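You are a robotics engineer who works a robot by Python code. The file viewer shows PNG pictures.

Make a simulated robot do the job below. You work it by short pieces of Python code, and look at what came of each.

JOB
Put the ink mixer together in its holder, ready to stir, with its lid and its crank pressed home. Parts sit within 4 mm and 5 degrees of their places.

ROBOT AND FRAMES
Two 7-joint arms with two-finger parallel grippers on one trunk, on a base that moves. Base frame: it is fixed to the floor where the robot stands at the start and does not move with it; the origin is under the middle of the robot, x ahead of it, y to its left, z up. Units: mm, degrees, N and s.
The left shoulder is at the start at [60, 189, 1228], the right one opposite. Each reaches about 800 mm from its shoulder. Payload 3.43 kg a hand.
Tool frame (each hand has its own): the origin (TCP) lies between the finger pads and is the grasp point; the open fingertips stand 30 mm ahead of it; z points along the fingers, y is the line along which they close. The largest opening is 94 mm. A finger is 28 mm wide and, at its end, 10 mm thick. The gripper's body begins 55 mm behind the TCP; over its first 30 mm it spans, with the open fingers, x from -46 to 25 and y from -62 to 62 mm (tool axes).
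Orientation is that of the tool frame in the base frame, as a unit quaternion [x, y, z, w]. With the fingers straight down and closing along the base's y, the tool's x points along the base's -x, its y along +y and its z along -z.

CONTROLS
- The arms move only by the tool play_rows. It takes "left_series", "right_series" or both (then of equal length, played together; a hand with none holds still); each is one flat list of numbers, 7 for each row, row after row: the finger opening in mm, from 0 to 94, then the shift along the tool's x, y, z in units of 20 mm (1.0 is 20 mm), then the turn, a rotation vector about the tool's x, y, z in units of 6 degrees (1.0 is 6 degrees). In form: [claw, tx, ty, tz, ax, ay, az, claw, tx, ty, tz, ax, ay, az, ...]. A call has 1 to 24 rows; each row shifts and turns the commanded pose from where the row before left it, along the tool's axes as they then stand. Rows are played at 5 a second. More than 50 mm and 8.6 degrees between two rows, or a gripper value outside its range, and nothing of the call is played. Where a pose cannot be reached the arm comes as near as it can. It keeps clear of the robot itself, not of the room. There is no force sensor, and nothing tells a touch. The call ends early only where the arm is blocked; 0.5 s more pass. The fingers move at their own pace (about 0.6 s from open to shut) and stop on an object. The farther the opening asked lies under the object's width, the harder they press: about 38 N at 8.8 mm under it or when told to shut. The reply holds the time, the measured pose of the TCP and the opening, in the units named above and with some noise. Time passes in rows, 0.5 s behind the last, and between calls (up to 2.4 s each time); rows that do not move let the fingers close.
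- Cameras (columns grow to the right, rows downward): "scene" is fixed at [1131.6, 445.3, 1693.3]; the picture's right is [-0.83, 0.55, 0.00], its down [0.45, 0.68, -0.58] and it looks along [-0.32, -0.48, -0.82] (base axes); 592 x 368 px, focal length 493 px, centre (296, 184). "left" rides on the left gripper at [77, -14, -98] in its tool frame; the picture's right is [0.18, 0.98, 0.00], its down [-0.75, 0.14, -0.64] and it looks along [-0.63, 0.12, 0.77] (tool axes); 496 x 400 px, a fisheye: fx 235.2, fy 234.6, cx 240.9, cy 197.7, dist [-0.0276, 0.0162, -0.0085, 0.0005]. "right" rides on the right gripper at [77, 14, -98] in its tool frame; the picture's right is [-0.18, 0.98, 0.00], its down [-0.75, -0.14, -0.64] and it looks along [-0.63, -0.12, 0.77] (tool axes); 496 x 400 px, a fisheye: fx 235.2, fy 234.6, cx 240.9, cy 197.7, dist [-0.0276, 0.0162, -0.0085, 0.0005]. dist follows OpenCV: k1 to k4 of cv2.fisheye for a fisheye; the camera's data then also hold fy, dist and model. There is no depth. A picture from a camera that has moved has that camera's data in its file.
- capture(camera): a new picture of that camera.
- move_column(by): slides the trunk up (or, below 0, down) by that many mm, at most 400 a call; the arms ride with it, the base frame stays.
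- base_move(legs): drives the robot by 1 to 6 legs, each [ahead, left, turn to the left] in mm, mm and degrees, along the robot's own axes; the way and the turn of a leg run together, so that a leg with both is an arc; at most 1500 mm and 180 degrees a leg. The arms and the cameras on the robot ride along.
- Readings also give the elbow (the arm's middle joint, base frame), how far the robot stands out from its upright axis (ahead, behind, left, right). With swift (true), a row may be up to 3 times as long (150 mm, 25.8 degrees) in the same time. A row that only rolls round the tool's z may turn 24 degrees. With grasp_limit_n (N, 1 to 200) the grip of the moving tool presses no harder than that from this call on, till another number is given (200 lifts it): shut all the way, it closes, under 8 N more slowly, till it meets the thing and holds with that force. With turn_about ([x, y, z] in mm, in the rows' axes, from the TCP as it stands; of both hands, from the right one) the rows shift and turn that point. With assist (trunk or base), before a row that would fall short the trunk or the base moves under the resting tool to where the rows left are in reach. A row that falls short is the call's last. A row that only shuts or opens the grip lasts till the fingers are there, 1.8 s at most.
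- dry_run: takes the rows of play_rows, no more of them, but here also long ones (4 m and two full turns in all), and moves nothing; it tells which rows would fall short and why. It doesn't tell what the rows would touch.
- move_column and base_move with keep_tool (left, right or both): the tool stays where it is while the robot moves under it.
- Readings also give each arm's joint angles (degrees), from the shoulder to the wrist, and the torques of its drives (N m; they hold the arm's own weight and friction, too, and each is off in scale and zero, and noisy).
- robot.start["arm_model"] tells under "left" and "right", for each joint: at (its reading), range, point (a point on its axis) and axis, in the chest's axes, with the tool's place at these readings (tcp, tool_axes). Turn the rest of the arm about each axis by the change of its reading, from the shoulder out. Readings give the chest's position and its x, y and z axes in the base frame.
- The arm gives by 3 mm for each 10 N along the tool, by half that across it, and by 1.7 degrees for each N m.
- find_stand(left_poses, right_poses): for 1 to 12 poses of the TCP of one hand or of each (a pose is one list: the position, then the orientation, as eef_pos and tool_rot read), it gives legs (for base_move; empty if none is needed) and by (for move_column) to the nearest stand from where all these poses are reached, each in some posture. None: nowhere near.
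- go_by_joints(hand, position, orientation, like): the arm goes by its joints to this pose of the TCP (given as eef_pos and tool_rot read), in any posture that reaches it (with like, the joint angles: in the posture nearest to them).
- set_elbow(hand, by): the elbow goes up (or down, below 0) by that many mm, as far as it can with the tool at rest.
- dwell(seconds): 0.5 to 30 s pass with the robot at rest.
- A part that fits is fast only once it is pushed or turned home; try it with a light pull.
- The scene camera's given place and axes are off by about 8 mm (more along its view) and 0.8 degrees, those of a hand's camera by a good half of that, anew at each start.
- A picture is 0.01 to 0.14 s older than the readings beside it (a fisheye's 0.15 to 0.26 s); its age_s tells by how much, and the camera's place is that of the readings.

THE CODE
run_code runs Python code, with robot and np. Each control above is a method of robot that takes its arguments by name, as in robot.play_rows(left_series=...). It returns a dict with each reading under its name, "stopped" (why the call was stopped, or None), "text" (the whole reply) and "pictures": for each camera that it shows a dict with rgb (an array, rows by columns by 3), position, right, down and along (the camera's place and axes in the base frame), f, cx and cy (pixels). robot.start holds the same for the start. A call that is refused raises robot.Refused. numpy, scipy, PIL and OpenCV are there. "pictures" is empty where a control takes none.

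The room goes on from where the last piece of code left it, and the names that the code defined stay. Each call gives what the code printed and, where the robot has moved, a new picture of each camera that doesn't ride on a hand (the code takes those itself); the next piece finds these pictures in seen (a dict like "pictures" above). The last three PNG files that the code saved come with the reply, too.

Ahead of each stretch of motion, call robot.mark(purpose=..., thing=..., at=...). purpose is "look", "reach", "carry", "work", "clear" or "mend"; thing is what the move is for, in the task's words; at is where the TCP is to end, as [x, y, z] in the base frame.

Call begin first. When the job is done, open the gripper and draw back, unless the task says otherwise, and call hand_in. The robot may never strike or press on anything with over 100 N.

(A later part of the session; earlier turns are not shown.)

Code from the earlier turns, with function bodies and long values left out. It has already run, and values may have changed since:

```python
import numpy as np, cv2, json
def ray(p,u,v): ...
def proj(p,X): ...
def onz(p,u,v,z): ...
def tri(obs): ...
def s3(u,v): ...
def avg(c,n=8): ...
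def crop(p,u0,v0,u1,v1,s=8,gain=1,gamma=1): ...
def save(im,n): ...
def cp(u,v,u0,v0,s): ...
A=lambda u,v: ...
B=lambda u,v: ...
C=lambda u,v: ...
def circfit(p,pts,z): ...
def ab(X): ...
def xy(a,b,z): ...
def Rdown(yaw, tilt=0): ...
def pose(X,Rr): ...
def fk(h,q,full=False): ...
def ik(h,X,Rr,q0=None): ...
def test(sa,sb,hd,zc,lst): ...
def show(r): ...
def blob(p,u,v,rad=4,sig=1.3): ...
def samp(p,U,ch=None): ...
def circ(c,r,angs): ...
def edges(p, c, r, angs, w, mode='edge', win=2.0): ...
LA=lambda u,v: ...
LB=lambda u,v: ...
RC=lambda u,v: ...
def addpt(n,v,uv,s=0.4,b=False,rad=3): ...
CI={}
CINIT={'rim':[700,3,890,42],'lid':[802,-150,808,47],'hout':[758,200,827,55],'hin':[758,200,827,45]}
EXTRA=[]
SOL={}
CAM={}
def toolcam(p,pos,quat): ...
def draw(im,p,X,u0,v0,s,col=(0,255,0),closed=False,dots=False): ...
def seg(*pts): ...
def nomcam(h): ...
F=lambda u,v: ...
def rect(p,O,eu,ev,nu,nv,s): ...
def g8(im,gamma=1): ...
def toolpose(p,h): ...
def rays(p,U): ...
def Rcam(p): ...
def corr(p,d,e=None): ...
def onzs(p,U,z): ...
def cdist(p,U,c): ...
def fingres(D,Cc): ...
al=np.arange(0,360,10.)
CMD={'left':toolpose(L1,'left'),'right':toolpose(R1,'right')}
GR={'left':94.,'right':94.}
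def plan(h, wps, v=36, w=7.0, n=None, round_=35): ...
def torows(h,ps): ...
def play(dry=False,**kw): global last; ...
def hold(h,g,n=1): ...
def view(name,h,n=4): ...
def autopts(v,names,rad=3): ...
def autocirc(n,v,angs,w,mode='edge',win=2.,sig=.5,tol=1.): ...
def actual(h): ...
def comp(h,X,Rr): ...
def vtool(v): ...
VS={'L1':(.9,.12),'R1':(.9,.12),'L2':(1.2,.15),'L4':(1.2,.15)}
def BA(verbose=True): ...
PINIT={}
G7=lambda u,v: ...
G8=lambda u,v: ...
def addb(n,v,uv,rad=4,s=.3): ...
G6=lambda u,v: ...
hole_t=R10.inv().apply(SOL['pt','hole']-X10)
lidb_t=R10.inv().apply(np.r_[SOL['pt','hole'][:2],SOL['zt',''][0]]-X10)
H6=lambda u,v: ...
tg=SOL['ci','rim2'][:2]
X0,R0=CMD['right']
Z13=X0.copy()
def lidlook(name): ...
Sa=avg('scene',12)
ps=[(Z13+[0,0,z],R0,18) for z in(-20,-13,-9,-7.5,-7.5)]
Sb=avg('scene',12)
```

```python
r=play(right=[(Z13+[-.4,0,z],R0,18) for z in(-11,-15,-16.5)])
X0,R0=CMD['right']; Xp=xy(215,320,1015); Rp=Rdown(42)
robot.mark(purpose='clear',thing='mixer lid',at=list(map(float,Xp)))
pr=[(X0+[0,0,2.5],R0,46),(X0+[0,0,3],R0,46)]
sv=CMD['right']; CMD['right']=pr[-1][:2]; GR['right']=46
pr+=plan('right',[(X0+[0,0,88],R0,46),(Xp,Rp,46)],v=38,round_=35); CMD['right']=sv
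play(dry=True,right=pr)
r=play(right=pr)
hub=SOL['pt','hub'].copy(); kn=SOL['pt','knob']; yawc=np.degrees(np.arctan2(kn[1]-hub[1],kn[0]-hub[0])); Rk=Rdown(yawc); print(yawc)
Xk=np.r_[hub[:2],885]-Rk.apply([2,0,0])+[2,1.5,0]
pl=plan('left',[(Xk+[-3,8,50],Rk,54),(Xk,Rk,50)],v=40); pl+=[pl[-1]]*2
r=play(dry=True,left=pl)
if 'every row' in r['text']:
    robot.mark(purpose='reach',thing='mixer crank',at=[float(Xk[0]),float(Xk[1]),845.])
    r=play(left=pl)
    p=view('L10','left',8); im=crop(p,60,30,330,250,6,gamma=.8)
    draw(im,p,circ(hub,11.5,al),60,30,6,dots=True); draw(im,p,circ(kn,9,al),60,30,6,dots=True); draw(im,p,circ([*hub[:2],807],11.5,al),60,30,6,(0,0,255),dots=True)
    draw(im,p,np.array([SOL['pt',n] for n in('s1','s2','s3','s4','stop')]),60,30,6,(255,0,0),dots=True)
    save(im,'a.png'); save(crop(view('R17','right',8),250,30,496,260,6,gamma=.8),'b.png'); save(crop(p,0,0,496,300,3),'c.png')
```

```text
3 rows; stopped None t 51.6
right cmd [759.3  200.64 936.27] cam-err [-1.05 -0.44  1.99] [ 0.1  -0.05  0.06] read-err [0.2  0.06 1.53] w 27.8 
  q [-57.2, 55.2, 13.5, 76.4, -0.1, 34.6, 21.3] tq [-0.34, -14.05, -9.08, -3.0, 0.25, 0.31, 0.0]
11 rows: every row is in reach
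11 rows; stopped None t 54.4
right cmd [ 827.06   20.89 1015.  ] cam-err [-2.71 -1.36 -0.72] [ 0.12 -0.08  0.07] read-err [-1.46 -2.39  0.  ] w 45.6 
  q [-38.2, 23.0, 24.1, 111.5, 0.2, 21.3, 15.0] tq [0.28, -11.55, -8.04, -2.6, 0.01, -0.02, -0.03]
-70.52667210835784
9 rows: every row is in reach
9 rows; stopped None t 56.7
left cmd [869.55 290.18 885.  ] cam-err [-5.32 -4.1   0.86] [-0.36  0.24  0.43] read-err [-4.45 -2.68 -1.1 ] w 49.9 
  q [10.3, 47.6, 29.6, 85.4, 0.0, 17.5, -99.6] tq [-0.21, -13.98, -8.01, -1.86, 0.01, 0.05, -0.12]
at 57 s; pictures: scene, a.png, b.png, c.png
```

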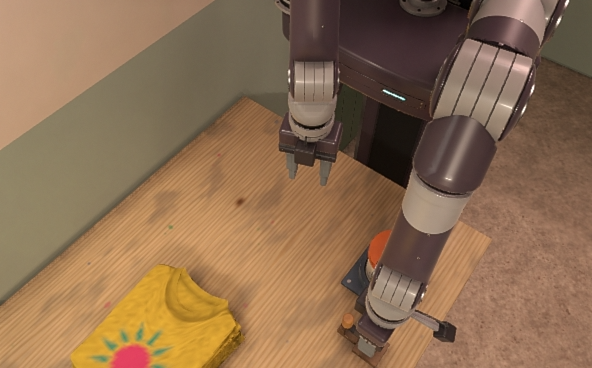

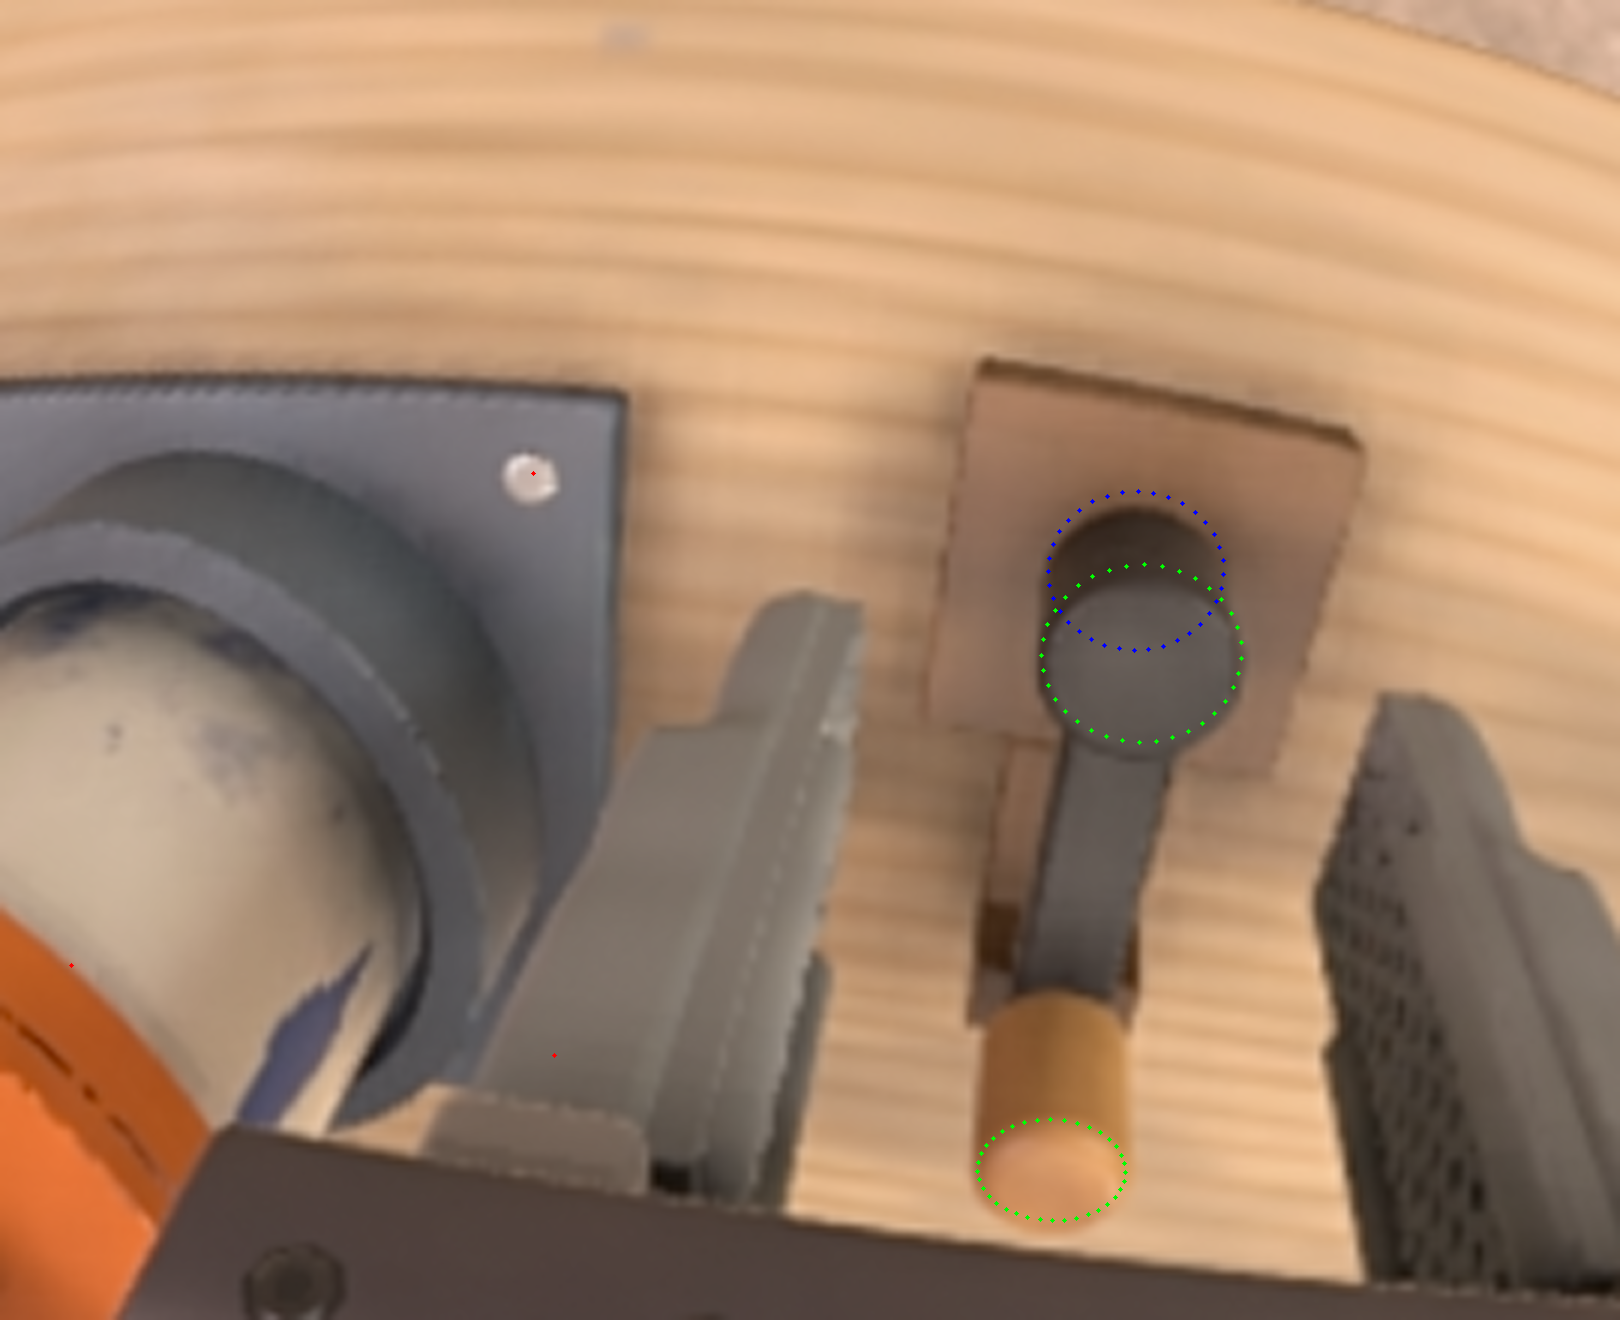

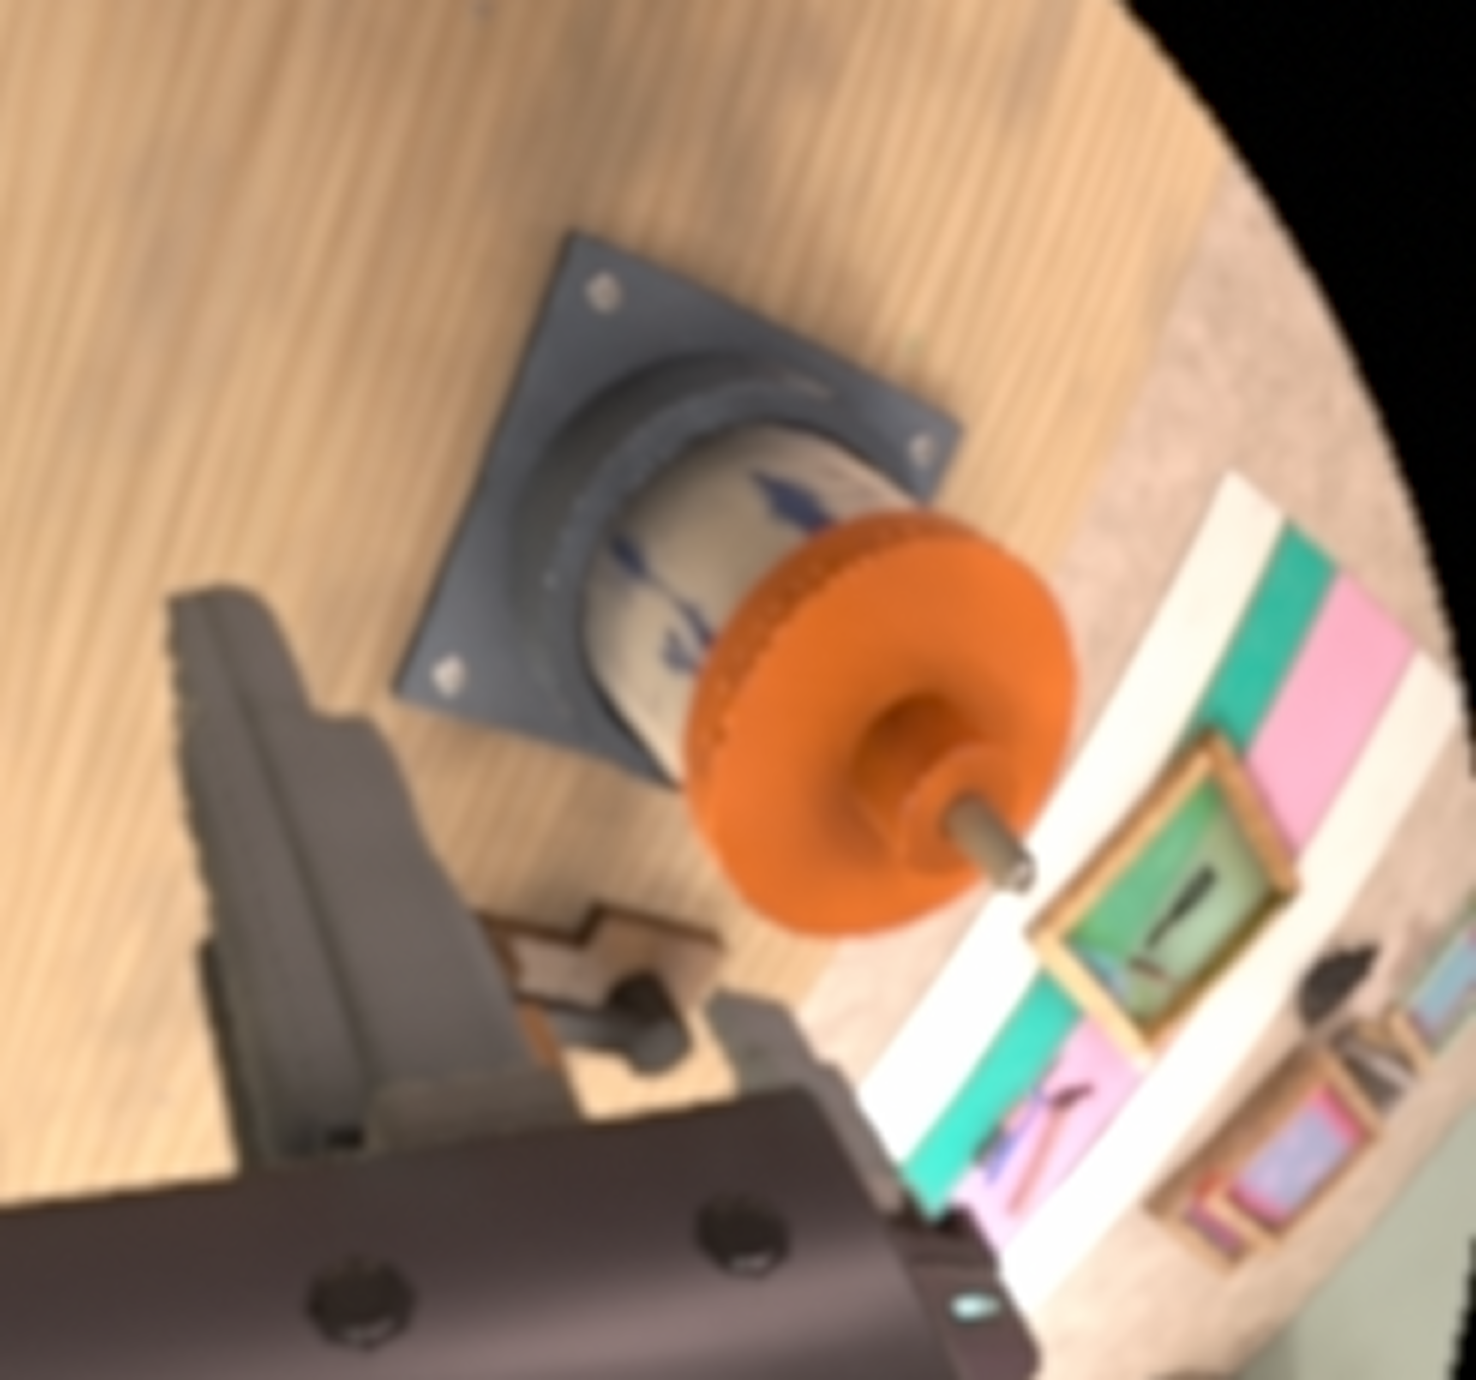

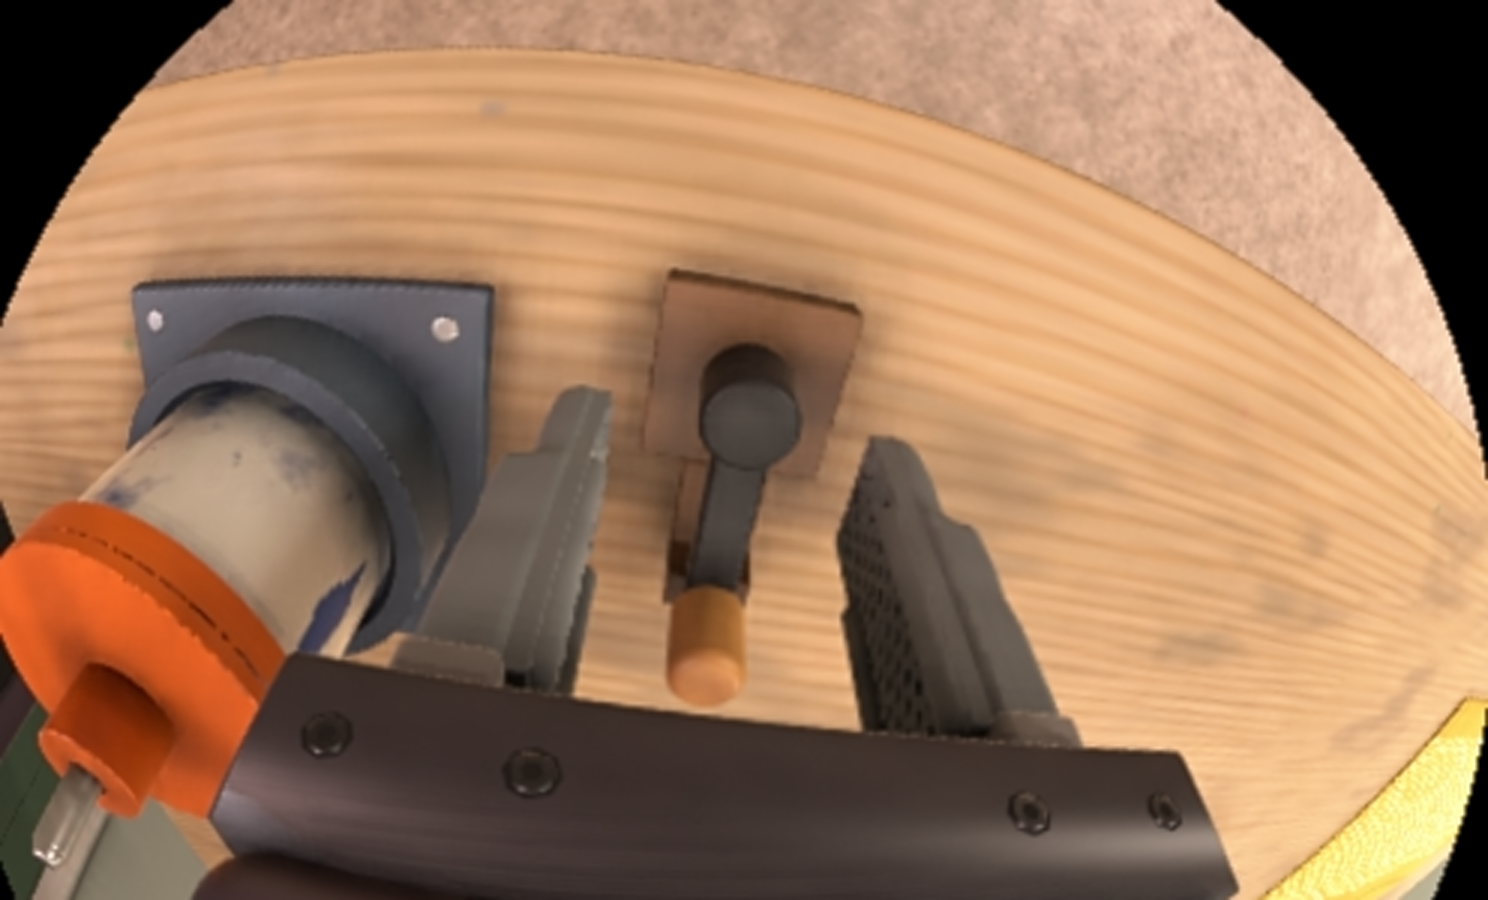

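```python
save(crop(CAM['L10'],0,240,50,300,20,gamma=.9),'a.png'); save(crop(CAM['R17'],395,150,435,190,25),'b.png')
im=crop(CAM['L10'],210,85,295,170,14,gamma=.6); save(im,'c.png')
```

```text
at 57 s; pictures: a.png, b.png, c.png
```

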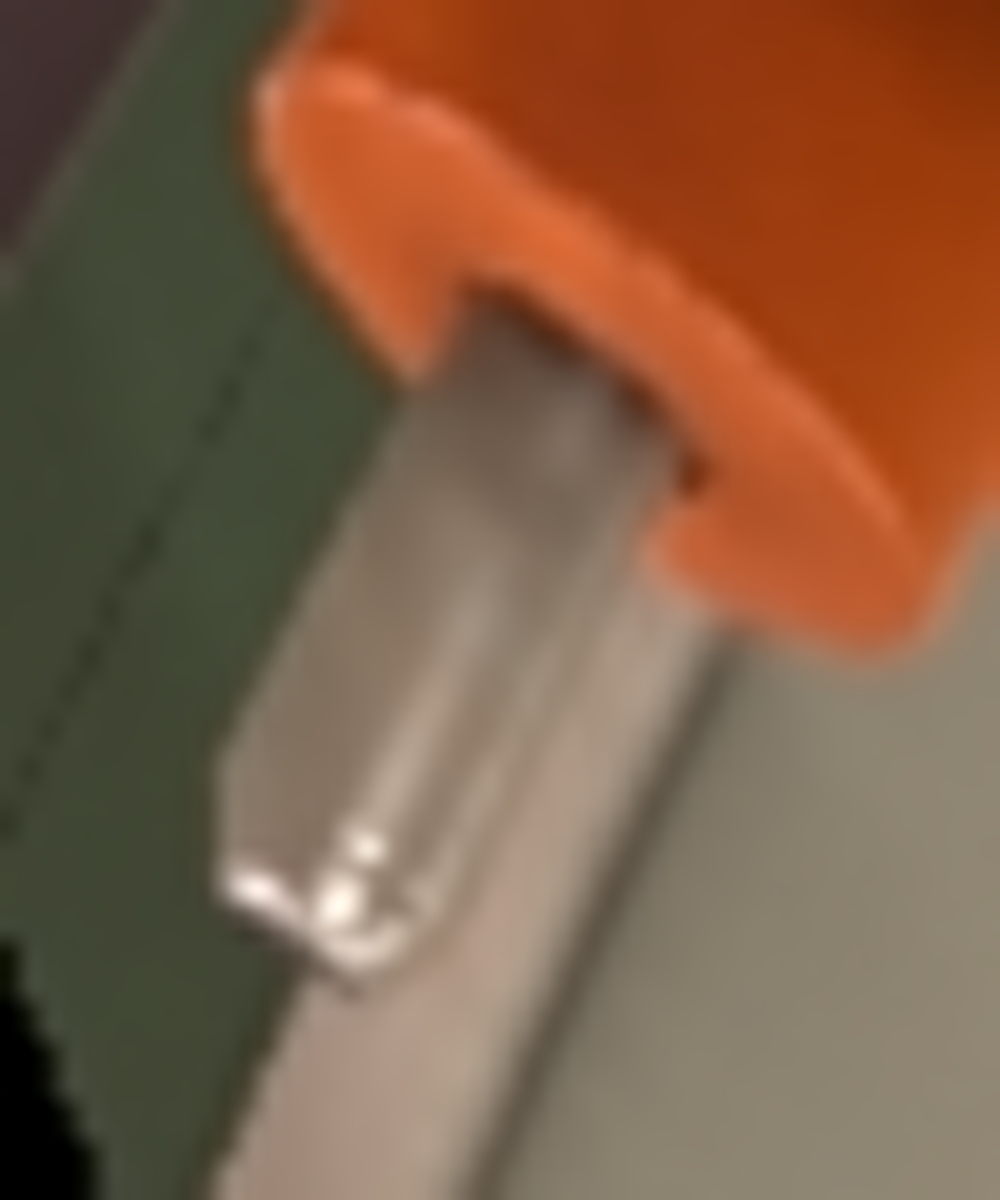

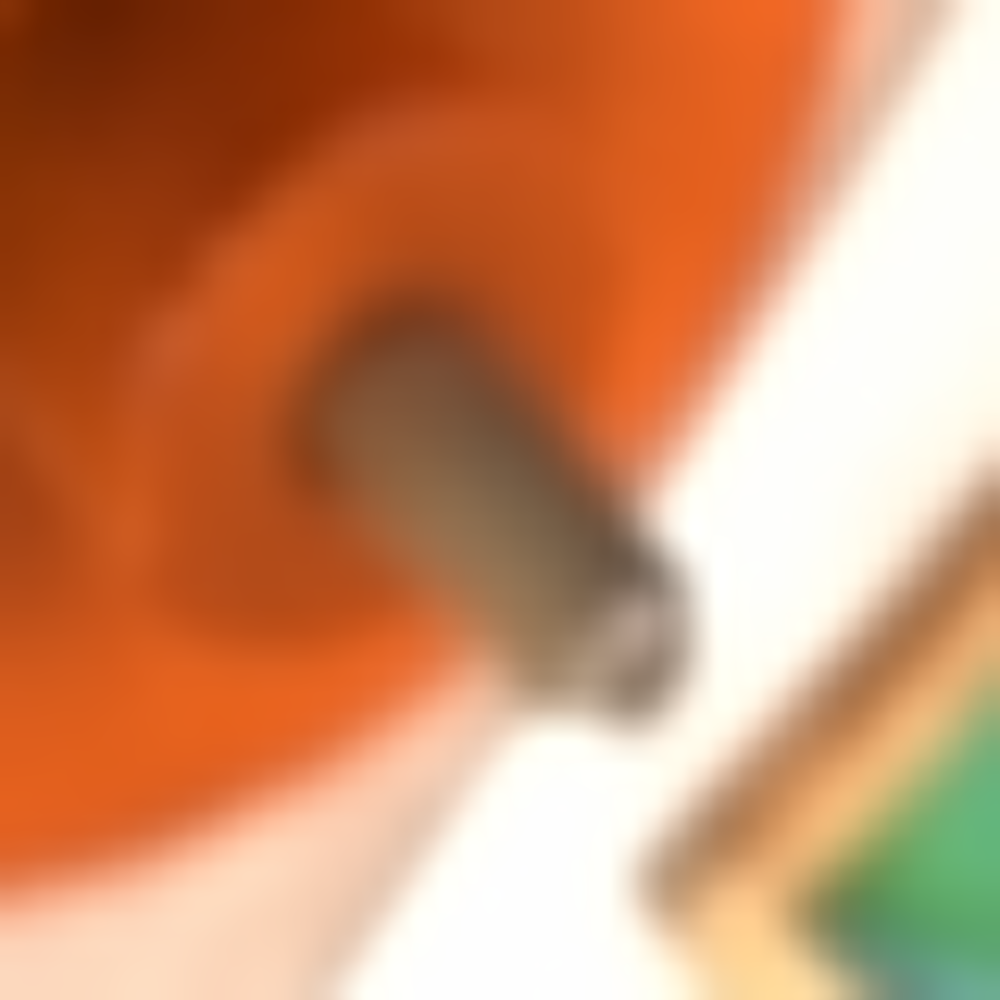

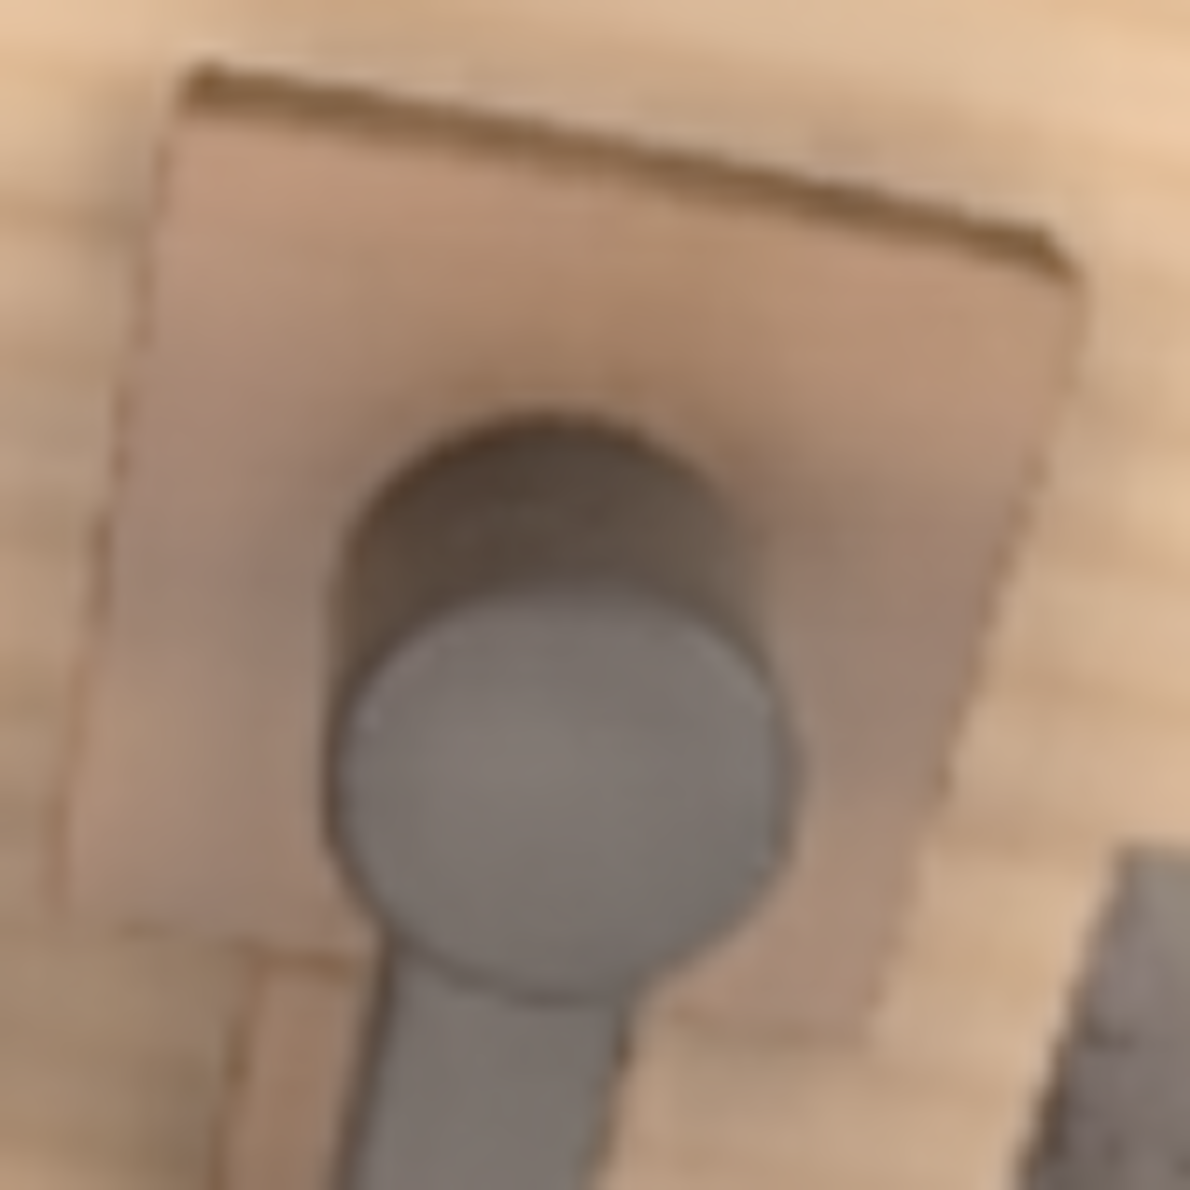

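```python
K=lambda u,v:cp(u,v,210,85,14); J6=lambda u,v:cp(u,v,250,30,6)
addpt('s3','L10',cp(530,478,60,30,6),.3); addb('s2','L10',s3(155,320),4)
addpt('s1','R17',J6(603,291),.4); addpt('s2','R17',J6(921,448),.4); addpt('s4','R17',J6(449,675),.4)
addpt('hub','L10',K(565,790),.3); addpt('knob','L10',cp(1052,1178,60,30,6),.6); addpt('hub','R17',J6(657,1048),1.)
addpt('tip','L10',cp(295,935,0,240,20),.5); addpt('tip','R17',cp(645,655,395,150,25),.4); PINIT['tip']=[756.4,198,950]
CI['lhub']={'L10':(np.array([cp(*q,0,240,20) for q in[(252,120),(300,260),(400,380),(740,625),(870,660),(935,600),(800,440),(600,235),(420,105),(300,62)]]),.6),
            'R17':(np.array([cp(*q,395,150,25) for q in[(120,500),(160,340),(300,180),(470,105),(590,170),(270,645),(160,610)]]),.6)}
CINIT['lhub']=[756.4,198,927,15]
CI['chub']={'L10':(np.array([K(*q) for q in[(333,790),(565,585),(798,785),(570,1005),(395,640),(735,645),(385,935),(740,925)]]),.4)}; CINIT['chub']=[867,290,833,11.5]
CI['cbot']={'L10':(np.array([K(*q) for q in[(345,540),(400,470),(470,425),(550,412),(640,430),(720,480),(760,550)]]),.4)}; CINIT['cbot']=[867,290,807,11.5]
EXTRA.append(lambda D,Cc:np.r_[(D['ci','chub'][:3]-D['pt','hub'])/.2,(D['ci','cbot'][[0,1,3]]-D['ci','chub'][[0,1,3]])/.15])
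addpt('st1','L10',K(178,112),.6); addpt('st1','L9',cp(878,180,90,100,7),.6); addpt('st1','S',B(585,1052),.6)
addpt('st2','L10',K(1085,283),.6); addpt('st2','L9',cp(1085,213,90,100,7),.6); addpt('st2','S',B(450,1250),.8)
VS['L10']=(1,.15); VS['R17']=(1,.15)
BA(['left','right','L10','R17','tip','lhub','chub','cbot','hub','knob','st1','st2','rim2','fing',''])
print(vtool('L10')[0],CMD['left'][0],(vtool('L10')[1]*Rk.inv()).as_rotvec(degrees=True))
```

```text
('cam', 'left') [-2.28  2.01  6.23 -0.06  0.16  0.16] [0.34 0.99 1.32 0.1  0.08 0.08]
('cam', 'right') [-0.95  3.43  3.3  -0.44  0.25 -0.27] [0.35 1.01 1.31 0.11 0.1  0.08]
('view', 'L10') [-0.32  0.36 -0.78  0.01 -0.02  0.03] [0.54 0.62 0.62 0.13 0.12 0.11]
('view', 'R17') [ 0.67 -0.03  0.26  0.04 -0.04 -0.01] [0.71 0.76 0.84 0.11 0.12 0.13]
('pt', 'hub') [867.12 290.15 833.54] [0.54 0.51 1.74]
('pt', 'knob') [885.37 238.41 862.27] [0.63 0.82 1.85]
('pt', 'tip') [754.59 196.78 950.68] [0.65 0.92 1.63]
('pt', 'st1') [835.7 304.9 809. ] [0.62 0.91 3.17]
('pt', 'st2') [882.18 321.29 807.08] [0.88 0.78 2.88]
('ci', 'fing') [ 1.76 13.33 47.75 29.94] [0.86 0.2  0.58 0.68]
('ci', 'rim2') [756.34 198.03 901.85  41.63] [0.42 0.32 1.58 0.1 ]
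('ci', 'lhub') [755.52 197.96 928.33  15.01] [0.59 0.69 1.61 0.22]
('ci', 'chub') [867.2  289.97 833.64  11.66] [0.55 0.52 1.75 0.12]
('ci', 'cbot') [867.21 290.   809.54  11.77] [0.56 0.53 2.04 0.17]
('zt', '') [798.19] [1.61]
bad [('s1/L2', 3.3), ('s2/L1', 2.5), ('s2/L3', 2.7), ('hub/L3', 3.4)]
[863.99 286.49 885.09] [869.55 290.18 885.  ] [-0.34  0.22  0.46]
at 57 s; pictures: none, as the robot has not moved
```

```python
X0,R0=CMD['left']; Xa,Ra=vtool('L10'); ch=SOL['ci','chub'].copy()
d=np.r_[ch[:2],845.5]-Rk.apply([2,0,0])-Xa; Rn=(R0*Ra.inv())*Rk; print(d)
ps=[(X0+[d[0]*a,d[1]*a,d[2]*k],Rn,g) for a,k,g in((.7,.25,46),(1,.65,40),(1,.92,35),(1,1,32),(1,1,12),(1,1,12),(1,1,12))]
r=play(left=ps)
p=view('L11','left',8); im=crop(p,170,70,330,270,7,gamma=.7)
draw(im,p,circ(ch,11.6,al),170,70,7,dots=True); draw(im,p,circ(SOL['pt','knob'],9,al),170,70,7,dots=True); draw(im,p,circ(SOL['ci','cbot'],11.7,al),170,70,7,(0,0,255),dots=True)
draw(im,p,np.array([SOL['pt',n] for n in('st1','st2','s3')]),170,70,7,(255,0,0),dots=True)
save(im,'a.png'); save(crop(p,0,0,496,400,3),'c.png')
```

```text
[  3.87   1.6  -39.59]
7 rows; stopped None t 58.7
left cmd [873.42 291.78 845.41] cam-err [-5.01 -4.31 -0.29] [-0.37  0.38  0.33] read-err [-3.32 -2.28  0.39] w 22.8 
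  q [10.0, 54.9, 29.5, 79.7, -0.6, 15.8, -99.2] tq [-0.24, -14.25, -7.92, -1.97, 0.0, 0.04, -0.1]
at 59 s; pictures: scene, a.png, c.png
```

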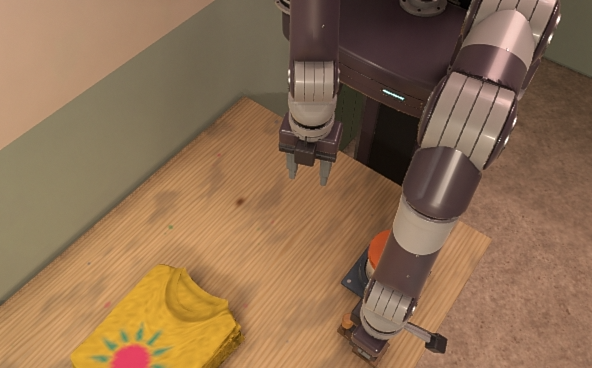

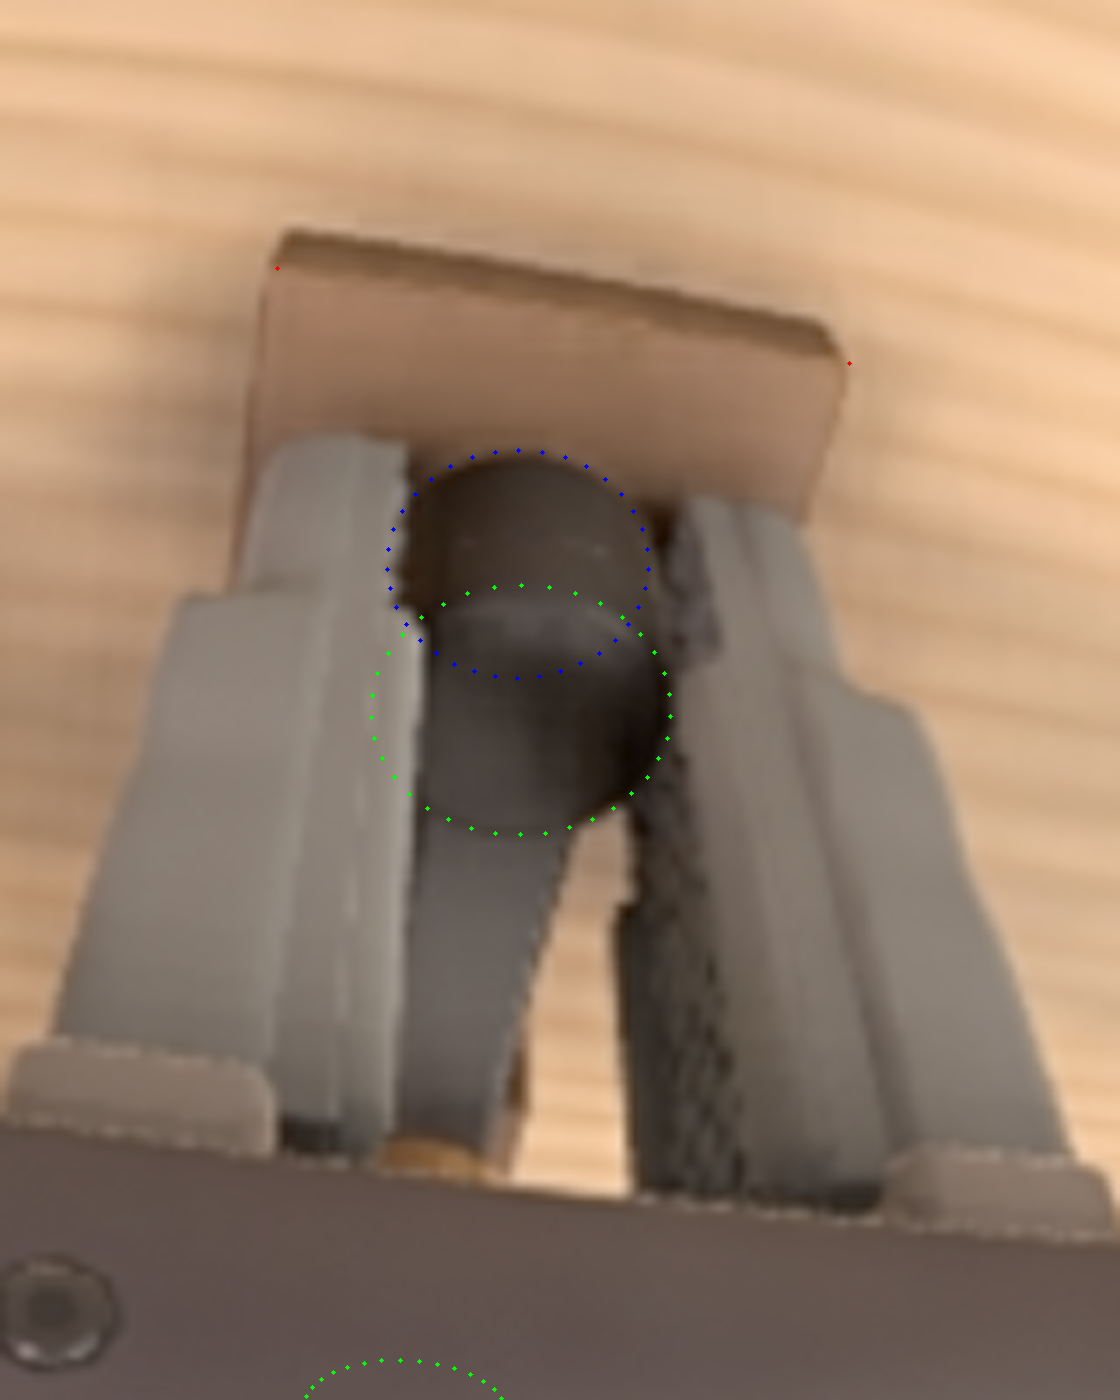

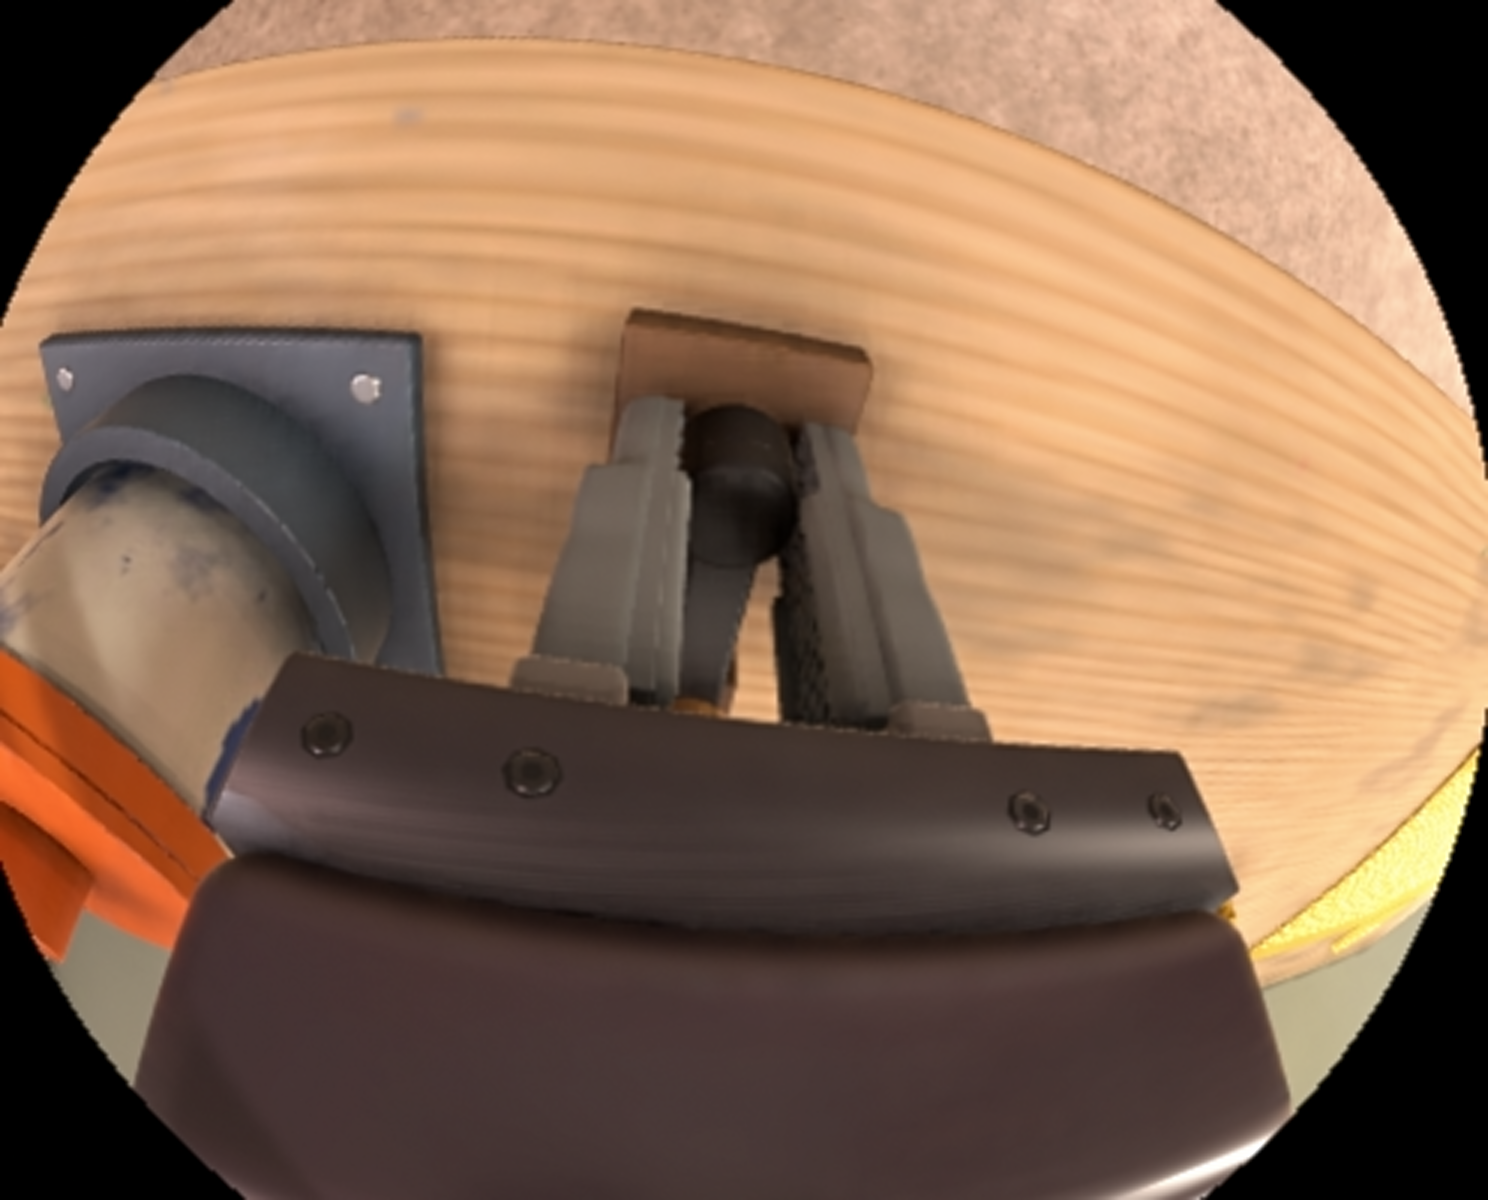

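```python
M7=lambda u,v:cp(u,v,170,70,7)
addpt('st1','L11',M7(272,265),.6); addpt('st2','L11',M7(845,365),.6); addpt('s3','L11',s3(365,388),.4); addpt('s2','L11',s3(65,378),.5)
BA(['L11','chub','cbot'])
X11,R11=vtool('L11'); cb=SOL['ci','cbot']; ch=SOL['ci','chub']
cb_t=R11.inv().apply(cb[:3]-X11); ch_t=R11.inv().apply(ch[:3]-X11); print(cb_t,ch_t,(R11*Rk.inv()).as_rotvec(degrees=True))
tip=np.array([755.3,197.6,950.6]); X0,R0=CMD['left']
Xh=np.r_[tip[:2],958]-R11.apply(cb_t)+(X0-X11)
robot.mark(purpose='carry',thing='mixer crank',at=[float(tip[0]),float(tip[1]),970.])
Xm=Xh+[45,45,14]
ps=[(X0+[0,0,6],R0,12),(X0+[0,0,20],R0,12)]; sv=CMD['left']; CMD['left']=ps[-1][:2]
ps+=plan('left',[(X0+[0,0,100],R0,12),(Xm,R0,12)],v=36,round_=45); CMD['left']=sv; ps+=[ps[-1]]*1
print(np.array([q[0] for q in ps]).round())
r=play(dry=True,left=ps)
if 'every row' in r['text']:
    r=play(left=ps)
    p=view('L12','left',8); im=crop(p,80,40,330,270,6,gamma=.7); X5,R5=vtool('L12')
    draw(im,p,circ(X5+R5.apply(ch_t),11.6,al),80,40,6,dots=True); draw(im,p,circ(X5+R5.apply(cb_t),11.7,al),80,40,6,(0,0,255),dots=True)
    draw(im,p,np.array([SOL['pt',n] for n in('st1','st2','s3','s2','tip')]),80,40,6,(255,0,0),dots=True)
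    save(im,'a.png'); save(crop(view('R18','right',8),330,110,496,260,8,gamma=.8),'b.png')
```

```text
('view', 'L11') [ 0.24 -0.02  0.25 -0.02  0.    0.05] [0.45 0.5  0.53 0.11 0.11 0.1 ]
('ci', 'chub') [867.14 289.96 833.54  11.66] [0.51 0.49 1.73 0.12]
('ci', 'cbot') [867.16 290.   809.44  11.77] [0.52 0.51 2.02 0.17]
bad [('s1/L2', 3.3), ('s2/L1', 2.5), ('s2/L3', 2.7), ('hub/L3', 3.5)]
[ 2.91 -0.49 35.95] [ 2.89 -0.59 11.85] [-0.05  0.16 -0.08]
[[ 873.  292.  851.]
 [ 873.  292.  865.]
 [ 873.  292.  881.]
 [ 873.  292.  913.]
 [ 865.  286.  944.]
 [ 849.  274.  968.]
 [ 828.  260.  988.]
 [ 813.  249. 1002.]
 [ 807.  244. 1008.]
 [ 807.  244. 1008.]]
10 rows: every row is in reach
10 rows; stopped None t 60.9
left cmd [ 806.56  244.38 1007.97] cam-err [-3.99 -3.49  2.97] [-0.14  0.08  0.37] read-err [-3.66 -2.48  3.93] w 22.8 
  q [8.5, 17.9, 31.5, 110.8, -0.7, 19.6, -97.7] tq [0.22, -9.23, -8.0, -2.48, 0.04, 0.1, -0.12]
at 61 s; pictures: scene, a.png, b.png
```

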